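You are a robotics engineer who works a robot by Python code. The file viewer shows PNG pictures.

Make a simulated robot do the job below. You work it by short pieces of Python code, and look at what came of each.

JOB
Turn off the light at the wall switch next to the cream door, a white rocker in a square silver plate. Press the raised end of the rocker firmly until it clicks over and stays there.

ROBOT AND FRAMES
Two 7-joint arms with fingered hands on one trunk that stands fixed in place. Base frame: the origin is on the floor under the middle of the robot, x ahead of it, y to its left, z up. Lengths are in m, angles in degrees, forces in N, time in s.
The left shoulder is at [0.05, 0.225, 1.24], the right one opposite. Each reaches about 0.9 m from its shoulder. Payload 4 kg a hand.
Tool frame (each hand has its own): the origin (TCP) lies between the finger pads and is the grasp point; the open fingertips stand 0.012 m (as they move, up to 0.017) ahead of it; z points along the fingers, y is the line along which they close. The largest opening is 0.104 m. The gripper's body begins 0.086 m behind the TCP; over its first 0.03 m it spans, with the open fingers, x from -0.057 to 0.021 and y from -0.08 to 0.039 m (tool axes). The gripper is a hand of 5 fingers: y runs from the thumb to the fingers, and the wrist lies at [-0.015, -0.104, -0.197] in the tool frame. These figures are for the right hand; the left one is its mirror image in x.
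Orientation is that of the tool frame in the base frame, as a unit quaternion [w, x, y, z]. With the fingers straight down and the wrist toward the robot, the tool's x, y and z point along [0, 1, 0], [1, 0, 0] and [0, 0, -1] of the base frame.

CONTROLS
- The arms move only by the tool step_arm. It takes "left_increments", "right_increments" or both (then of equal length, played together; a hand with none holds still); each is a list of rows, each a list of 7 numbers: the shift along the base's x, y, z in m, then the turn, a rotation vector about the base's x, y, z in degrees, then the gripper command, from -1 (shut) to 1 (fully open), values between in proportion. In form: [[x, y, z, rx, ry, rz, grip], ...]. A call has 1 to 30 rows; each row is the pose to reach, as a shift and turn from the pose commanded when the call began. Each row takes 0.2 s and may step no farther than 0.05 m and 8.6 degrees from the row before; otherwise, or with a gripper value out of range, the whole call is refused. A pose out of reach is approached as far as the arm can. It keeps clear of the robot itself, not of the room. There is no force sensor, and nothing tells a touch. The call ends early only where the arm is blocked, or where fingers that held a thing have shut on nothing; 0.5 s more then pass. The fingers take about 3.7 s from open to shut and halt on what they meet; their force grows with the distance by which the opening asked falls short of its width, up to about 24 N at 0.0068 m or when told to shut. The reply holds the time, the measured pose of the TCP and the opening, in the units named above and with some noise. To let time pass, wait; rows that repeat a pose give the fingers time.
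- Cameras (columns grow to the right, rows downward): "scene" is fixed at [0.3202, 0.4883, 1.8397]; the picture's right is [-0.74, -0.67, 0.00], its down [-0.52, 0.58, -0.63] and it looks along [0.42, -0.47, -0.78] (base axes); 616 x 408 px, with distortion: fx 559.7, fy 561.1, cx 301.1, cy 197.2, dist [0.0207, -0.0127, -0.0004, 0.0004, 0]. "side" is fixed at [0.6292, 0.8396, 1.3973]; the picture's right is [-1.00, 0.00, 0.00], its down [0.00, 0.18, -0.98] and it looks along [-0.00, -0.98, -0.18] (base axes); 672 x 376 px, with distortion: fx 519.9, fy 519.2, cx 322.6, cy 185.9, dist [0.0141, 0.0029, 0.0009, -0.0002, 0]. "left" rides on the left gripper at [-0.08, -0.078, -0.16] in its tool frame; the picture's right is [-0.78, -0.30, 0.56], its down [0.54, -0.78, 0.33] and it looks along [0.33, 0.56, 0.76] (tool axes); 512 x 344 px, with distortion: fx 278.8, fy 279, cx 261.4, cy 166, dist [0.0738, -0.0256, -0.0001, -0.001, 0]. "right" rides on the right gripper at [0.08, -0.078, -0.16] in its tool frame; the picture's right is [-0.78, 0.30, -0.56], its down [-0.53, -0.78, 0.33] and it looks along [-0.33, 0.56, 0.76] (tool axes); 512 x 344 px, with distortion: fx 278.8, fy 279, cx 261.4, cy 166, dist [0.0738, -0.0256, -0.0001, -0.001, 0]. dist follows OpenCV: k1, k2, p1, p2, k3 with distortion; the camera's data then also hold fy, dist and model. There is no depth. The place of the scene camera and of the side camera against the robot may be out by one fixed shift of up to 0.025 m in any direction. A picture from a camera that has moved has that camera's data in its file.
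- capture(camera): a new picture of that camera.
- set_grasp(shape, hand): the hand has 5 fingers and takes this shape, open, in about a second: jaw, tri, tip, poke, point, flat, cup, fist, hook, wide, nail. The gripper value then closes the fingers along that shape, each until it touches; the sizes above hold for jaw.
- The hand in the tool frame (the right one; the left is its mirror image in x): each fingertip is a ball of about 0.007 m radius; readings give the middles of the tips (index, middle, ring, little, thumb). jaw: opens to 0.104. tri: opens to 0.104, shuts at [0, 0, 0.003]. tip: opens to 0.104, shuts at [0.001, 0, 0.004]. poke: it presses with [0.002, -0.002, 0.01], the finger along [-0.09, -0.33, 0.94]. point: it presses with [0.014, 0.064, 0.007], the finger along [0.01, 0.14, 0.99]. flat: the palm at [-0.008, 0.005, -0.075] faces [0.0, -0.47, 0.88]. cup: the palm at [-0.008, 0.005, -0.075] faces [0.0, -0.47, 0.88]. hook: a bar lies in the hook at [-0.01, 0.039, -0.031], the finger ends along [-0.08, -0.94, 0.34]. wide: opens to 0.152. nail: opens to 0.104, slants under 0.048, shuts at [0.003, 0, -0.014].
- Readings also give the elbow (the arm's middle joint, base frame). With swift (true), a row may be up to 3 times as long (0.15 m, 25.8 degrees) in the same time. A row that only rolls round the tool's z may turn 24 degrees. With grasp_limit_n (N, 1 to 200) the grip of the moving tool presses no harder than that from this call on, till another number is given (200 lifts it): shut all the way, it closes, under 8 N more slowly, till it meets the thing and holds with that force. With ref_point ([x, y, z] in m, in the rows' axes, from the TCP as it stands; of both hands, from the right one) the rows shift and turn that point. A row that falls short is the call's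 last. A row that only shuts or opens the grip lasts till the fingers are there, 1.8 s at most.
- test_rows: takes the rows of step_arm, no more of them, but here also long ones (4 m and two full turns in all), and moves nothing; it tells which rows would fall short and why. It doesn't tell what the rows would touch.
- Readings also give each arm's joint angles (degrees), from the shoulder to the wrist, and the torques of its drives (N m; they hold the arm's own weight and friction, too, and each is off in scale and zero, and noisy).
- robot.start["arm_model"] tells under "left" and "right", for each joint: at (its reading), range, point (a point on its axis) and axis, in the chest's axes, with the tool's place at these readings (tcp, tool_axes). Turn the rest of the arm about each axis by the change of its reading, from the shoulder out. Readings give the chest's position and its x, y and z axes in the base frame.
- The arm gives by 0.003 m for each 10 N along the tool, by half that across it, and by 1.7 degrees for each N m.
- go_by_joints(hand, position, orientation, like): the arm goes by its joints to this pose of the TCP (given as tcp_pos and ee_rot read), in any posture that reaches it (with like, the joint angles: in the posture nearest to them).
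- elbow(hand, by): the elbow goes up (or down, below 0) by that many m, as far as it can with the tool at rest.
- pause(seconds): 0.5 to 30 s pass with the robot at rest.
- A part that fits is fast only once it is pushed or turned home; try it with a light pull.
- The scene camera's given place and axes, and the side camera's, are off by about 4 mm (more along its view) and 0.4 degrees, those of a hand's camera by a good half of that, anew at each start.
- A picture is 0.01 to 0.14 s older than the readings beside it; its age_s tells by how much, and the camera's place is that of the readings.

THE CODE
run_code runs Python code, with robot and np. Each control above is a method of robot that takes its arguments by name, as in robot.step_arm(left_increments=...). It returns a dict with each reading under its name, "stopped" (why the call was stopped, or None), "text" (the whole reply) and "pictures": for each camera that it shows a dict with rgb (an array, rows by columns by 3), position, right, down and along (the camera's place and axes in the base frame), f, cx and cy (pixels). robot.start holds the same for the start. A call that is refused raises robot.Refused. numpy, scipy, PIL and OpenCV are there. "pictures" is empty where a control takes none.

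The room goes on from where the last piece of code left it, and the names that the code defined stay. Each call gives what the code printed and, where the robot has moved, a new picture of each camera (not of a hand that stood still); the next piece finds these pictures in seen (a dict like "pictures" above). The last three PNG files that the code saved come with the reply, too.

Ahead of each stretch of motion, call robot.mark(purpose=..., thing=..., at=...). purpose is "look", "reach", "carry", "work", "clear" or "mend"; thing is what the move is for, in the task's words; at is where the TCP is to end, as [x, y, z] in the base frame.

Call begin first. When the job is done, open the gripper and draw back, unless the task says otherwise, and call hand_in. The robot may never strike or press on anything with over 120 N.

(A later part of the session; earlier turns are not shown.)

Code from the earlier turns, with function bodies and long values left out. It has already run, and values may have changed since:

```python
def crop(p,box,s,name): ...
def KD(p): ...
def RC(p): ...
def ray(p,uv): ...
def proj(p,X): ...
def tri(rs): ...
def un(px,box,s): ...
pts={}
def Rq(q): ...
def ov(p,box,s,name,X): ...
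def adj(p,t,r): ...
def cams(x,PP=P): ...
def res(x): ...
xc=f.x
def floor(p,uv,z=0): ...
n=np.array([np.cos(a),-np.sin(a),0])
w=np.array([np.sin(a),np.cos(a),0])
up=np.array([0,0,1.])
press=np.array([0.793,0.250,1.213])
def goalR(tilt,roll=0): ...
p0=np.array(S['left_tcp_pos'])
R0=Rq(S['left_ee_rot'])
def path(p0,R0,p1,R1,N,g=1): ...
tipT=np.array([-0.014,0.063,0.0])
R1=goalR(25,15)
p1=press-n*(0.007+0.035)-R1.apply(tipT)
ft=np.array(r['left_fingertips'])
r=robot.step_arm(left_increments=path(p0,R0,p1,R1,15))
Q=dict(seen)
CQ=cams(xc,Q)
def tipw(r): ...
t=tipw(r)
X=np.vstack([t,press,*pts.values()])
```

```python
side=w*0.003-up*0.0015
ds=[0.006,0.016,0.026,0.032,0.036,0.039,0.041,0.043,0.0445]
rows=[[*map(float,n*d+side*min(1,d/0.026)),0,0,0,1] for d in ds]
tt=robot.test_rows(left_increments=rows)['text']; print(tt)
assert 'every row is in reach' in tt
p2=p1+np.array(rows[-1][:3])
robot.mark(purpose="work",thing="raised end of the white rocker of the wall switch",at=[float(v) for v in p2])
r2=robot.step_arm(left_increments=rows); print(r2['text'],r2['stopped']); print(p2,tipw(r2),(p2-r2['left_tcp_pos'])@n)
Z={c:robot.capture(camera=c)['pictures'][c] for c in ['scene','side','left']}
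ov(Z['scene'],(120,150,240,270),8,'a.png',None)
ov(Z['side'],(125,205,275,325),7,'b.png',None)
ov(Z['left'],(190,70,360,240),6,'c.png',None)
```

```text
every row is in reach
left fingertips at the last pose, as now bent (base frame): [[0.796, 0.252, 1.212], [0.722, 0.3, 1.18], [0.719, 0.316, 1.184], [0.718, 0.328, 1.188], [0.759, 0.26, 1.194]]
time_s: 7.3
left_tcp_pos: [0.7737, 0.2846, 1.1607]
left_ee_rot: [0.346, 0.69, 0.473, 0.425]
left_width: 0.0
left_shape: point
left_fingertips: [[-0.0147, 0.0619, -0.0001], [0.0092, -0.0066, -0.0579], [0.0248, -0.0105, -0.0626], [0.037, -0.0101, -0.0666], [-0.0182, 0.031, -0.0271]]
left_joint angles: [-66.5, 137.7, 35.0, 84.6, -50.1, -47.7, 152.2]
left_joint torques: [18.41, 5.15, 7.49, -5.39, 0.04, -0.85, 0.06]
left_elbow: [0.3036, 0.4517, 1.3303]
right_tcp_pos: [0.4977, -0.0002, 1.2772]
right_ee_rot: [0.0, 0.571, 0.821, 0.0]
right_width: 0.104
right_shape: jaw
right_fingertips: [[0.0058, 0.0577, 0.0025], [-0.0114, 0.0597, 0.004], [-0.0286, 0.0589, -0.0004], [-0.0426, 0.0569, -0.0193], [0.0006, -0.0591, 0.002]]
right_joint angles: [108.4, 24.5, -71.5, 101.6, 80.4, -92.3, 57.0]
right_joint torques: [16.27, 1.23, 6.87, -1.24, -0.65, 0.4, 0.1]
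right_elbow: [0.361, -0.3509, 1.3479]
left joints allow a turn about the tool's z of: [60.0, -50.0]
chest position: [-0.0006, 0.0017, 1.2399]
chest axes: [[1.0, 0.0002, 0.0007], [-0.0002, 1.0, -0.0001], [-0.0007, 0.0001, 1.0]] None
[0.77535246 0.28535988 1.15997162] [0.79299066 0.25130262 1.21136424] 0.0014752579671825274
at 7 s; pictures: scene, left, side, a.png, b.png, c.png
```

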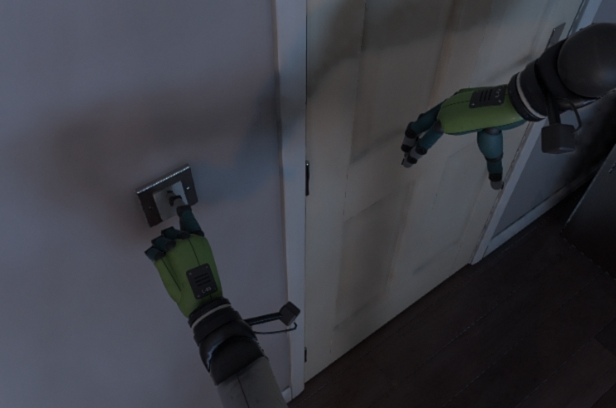

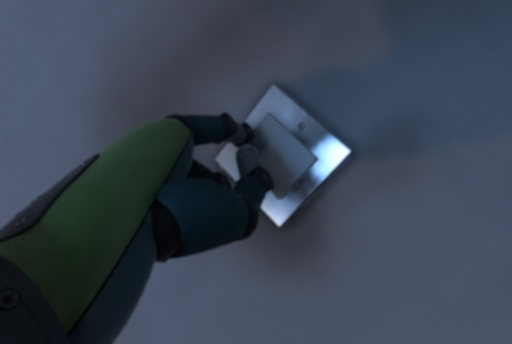

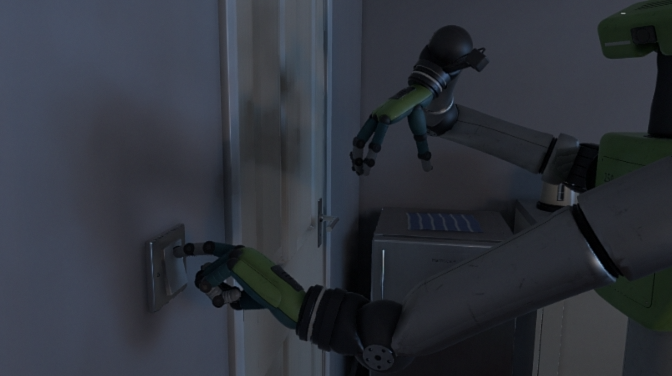

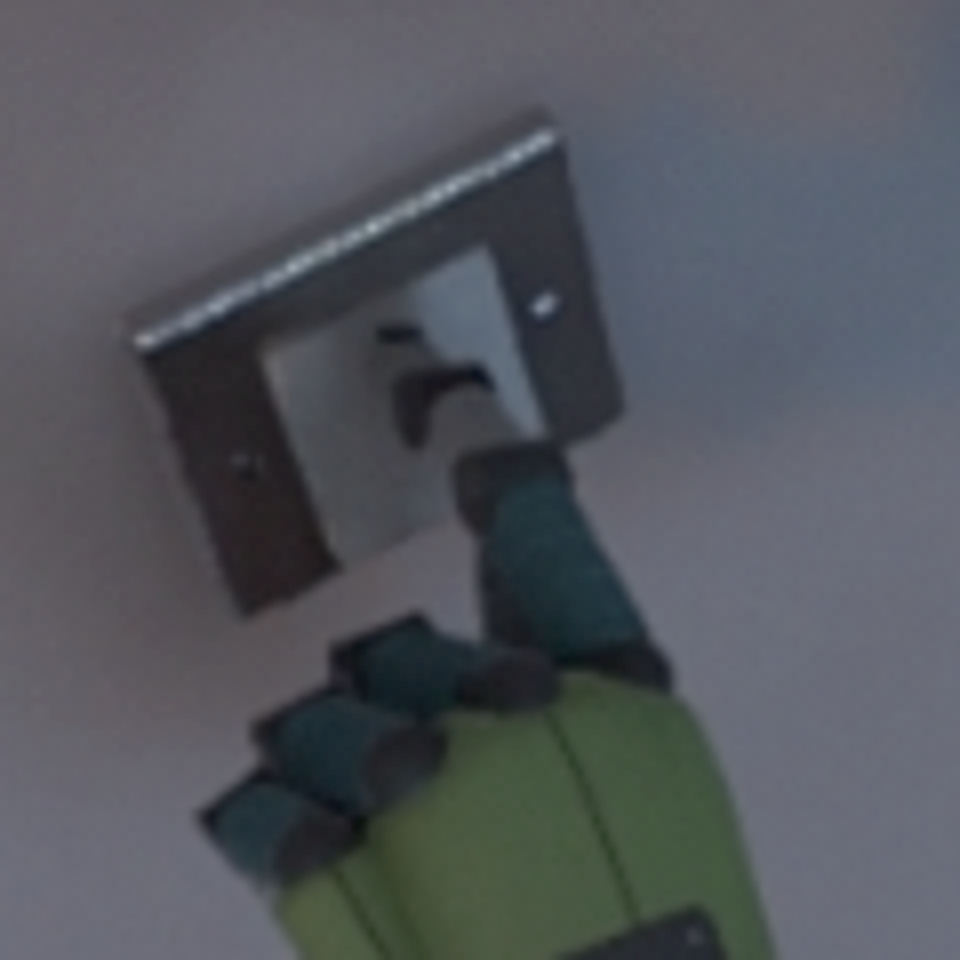

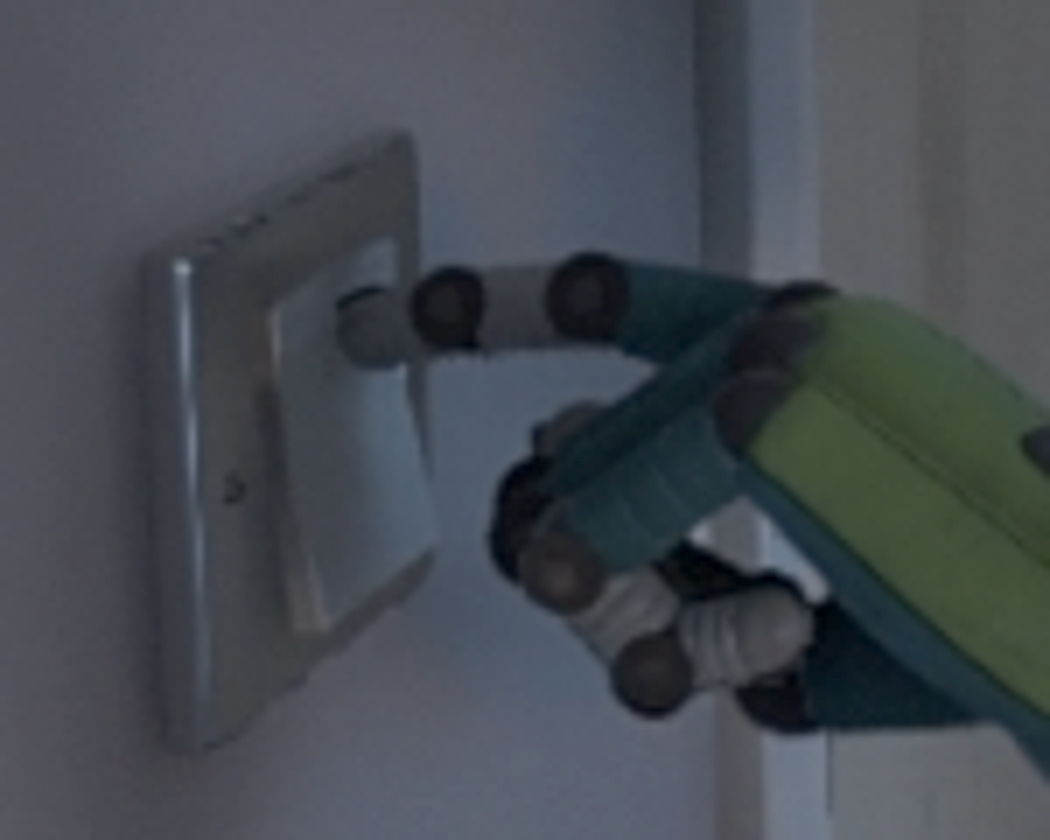

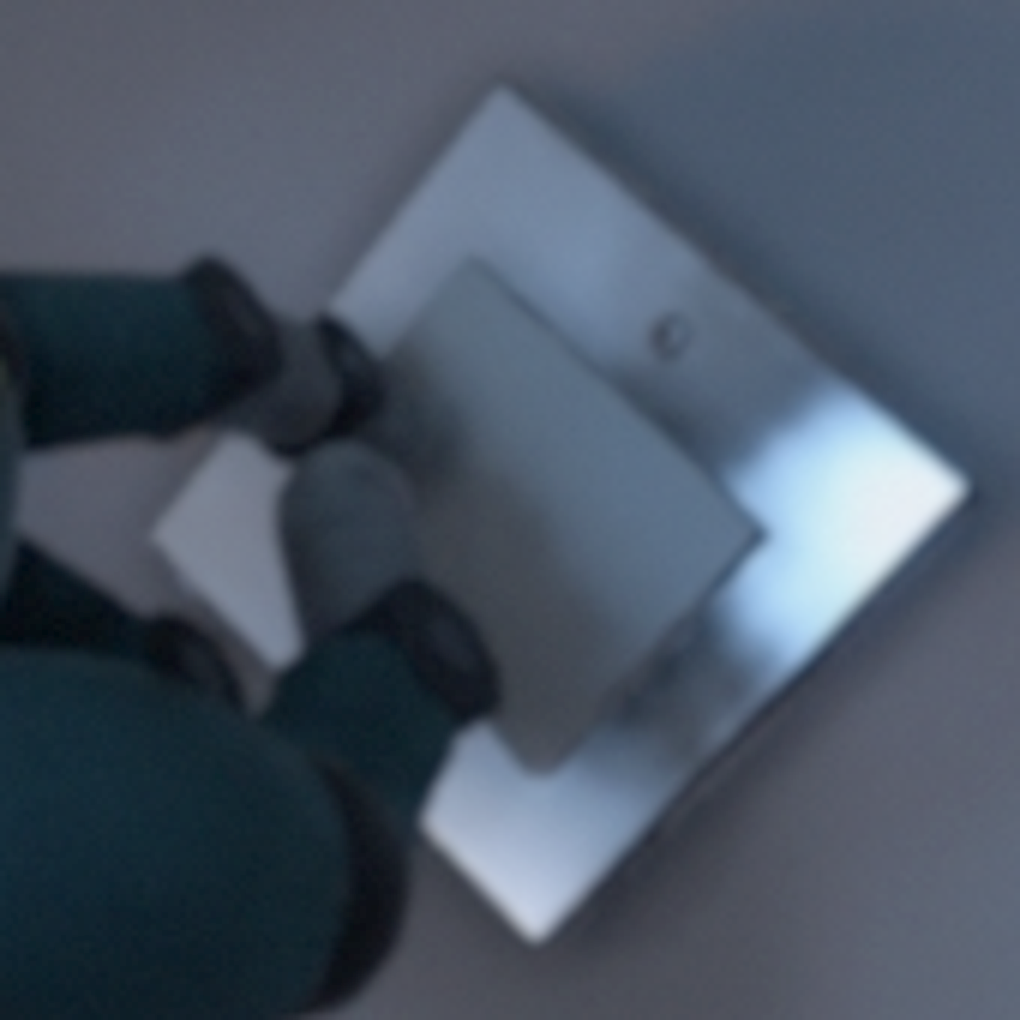

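```python
p3=p2-n*0.15
robot.mark(purpose="clear",thing="wall switch",at=[float(v) for v in p3])
r3=robot.step_arm(left_increments=path(p2,R1,p3,R1,7)); print(r3['left_tcp_pos'],r3['stopped'])
Z={c:robot.capture(camera=c)['pictures'][c] for c in ['scene','side']}
ov(Z['scene'],(125,150,215,240),8,'a.png',None)
ov(Z['side'],(125,215,215,325),8,'b.png',None)
```

```text
[0.6294, 0.3143, 1.1597] None
at 9 s; pictures: scene, left, side, a.png, b.png
```

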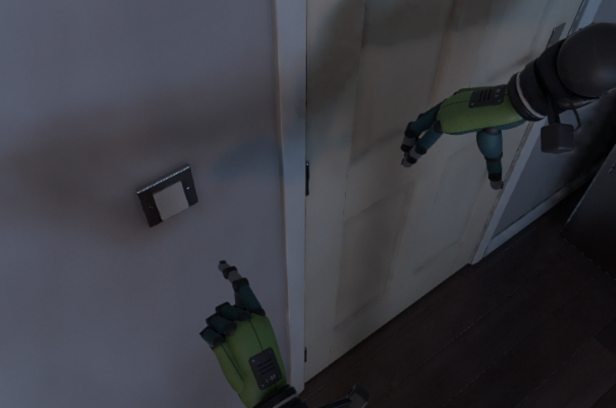

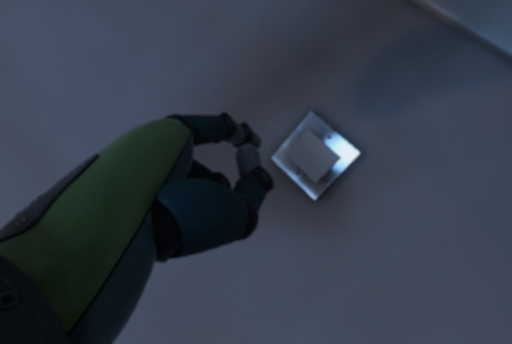

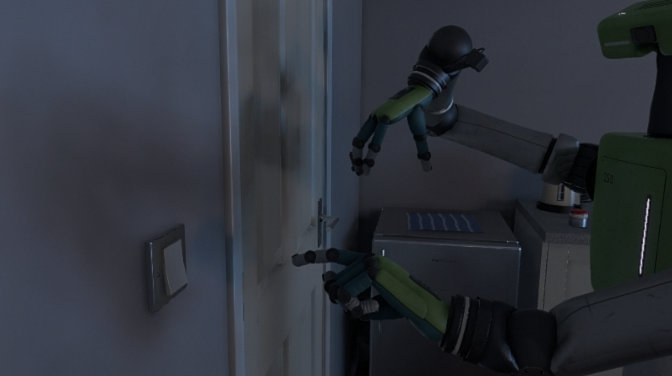

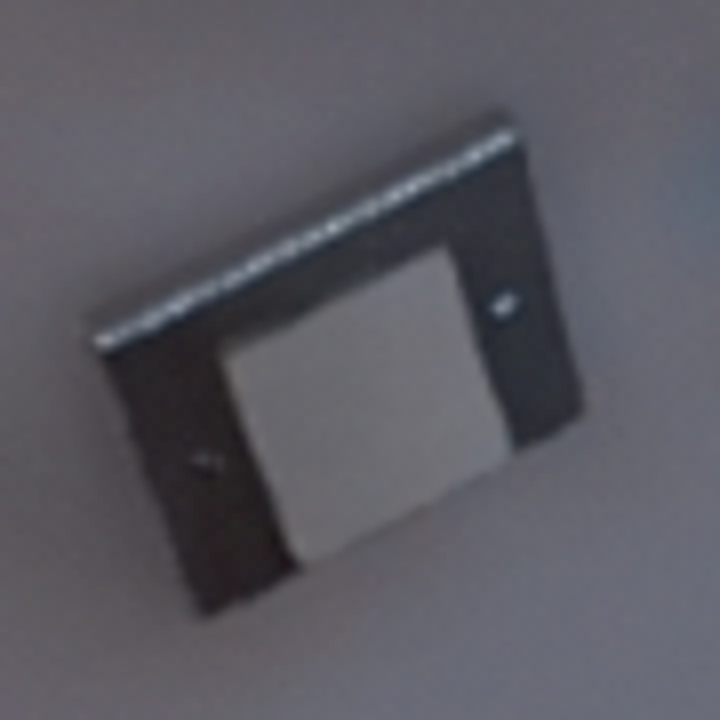

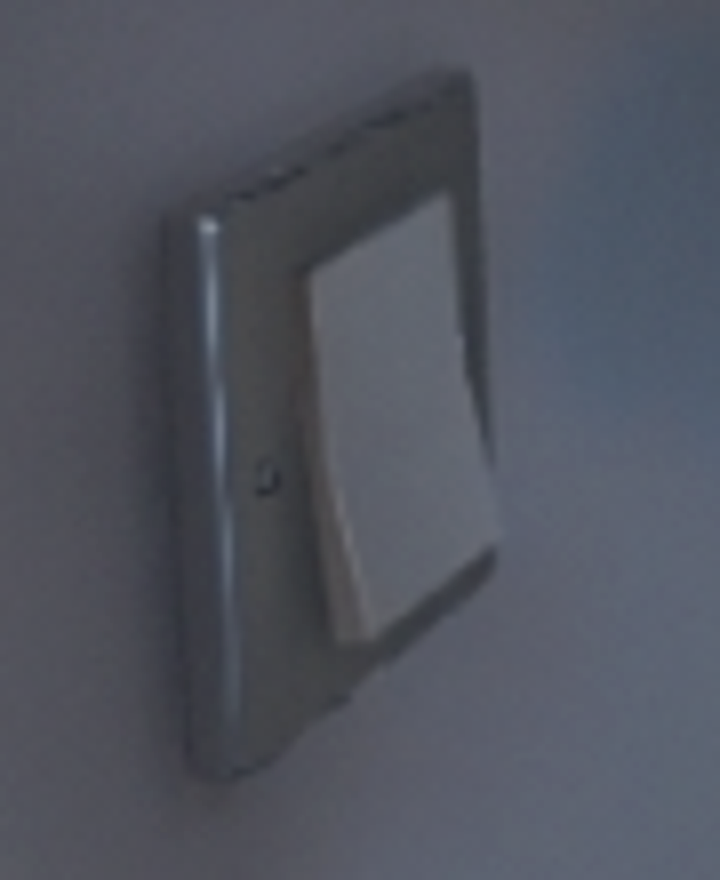

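Request:
hand_in()

```text
Handed in.
```

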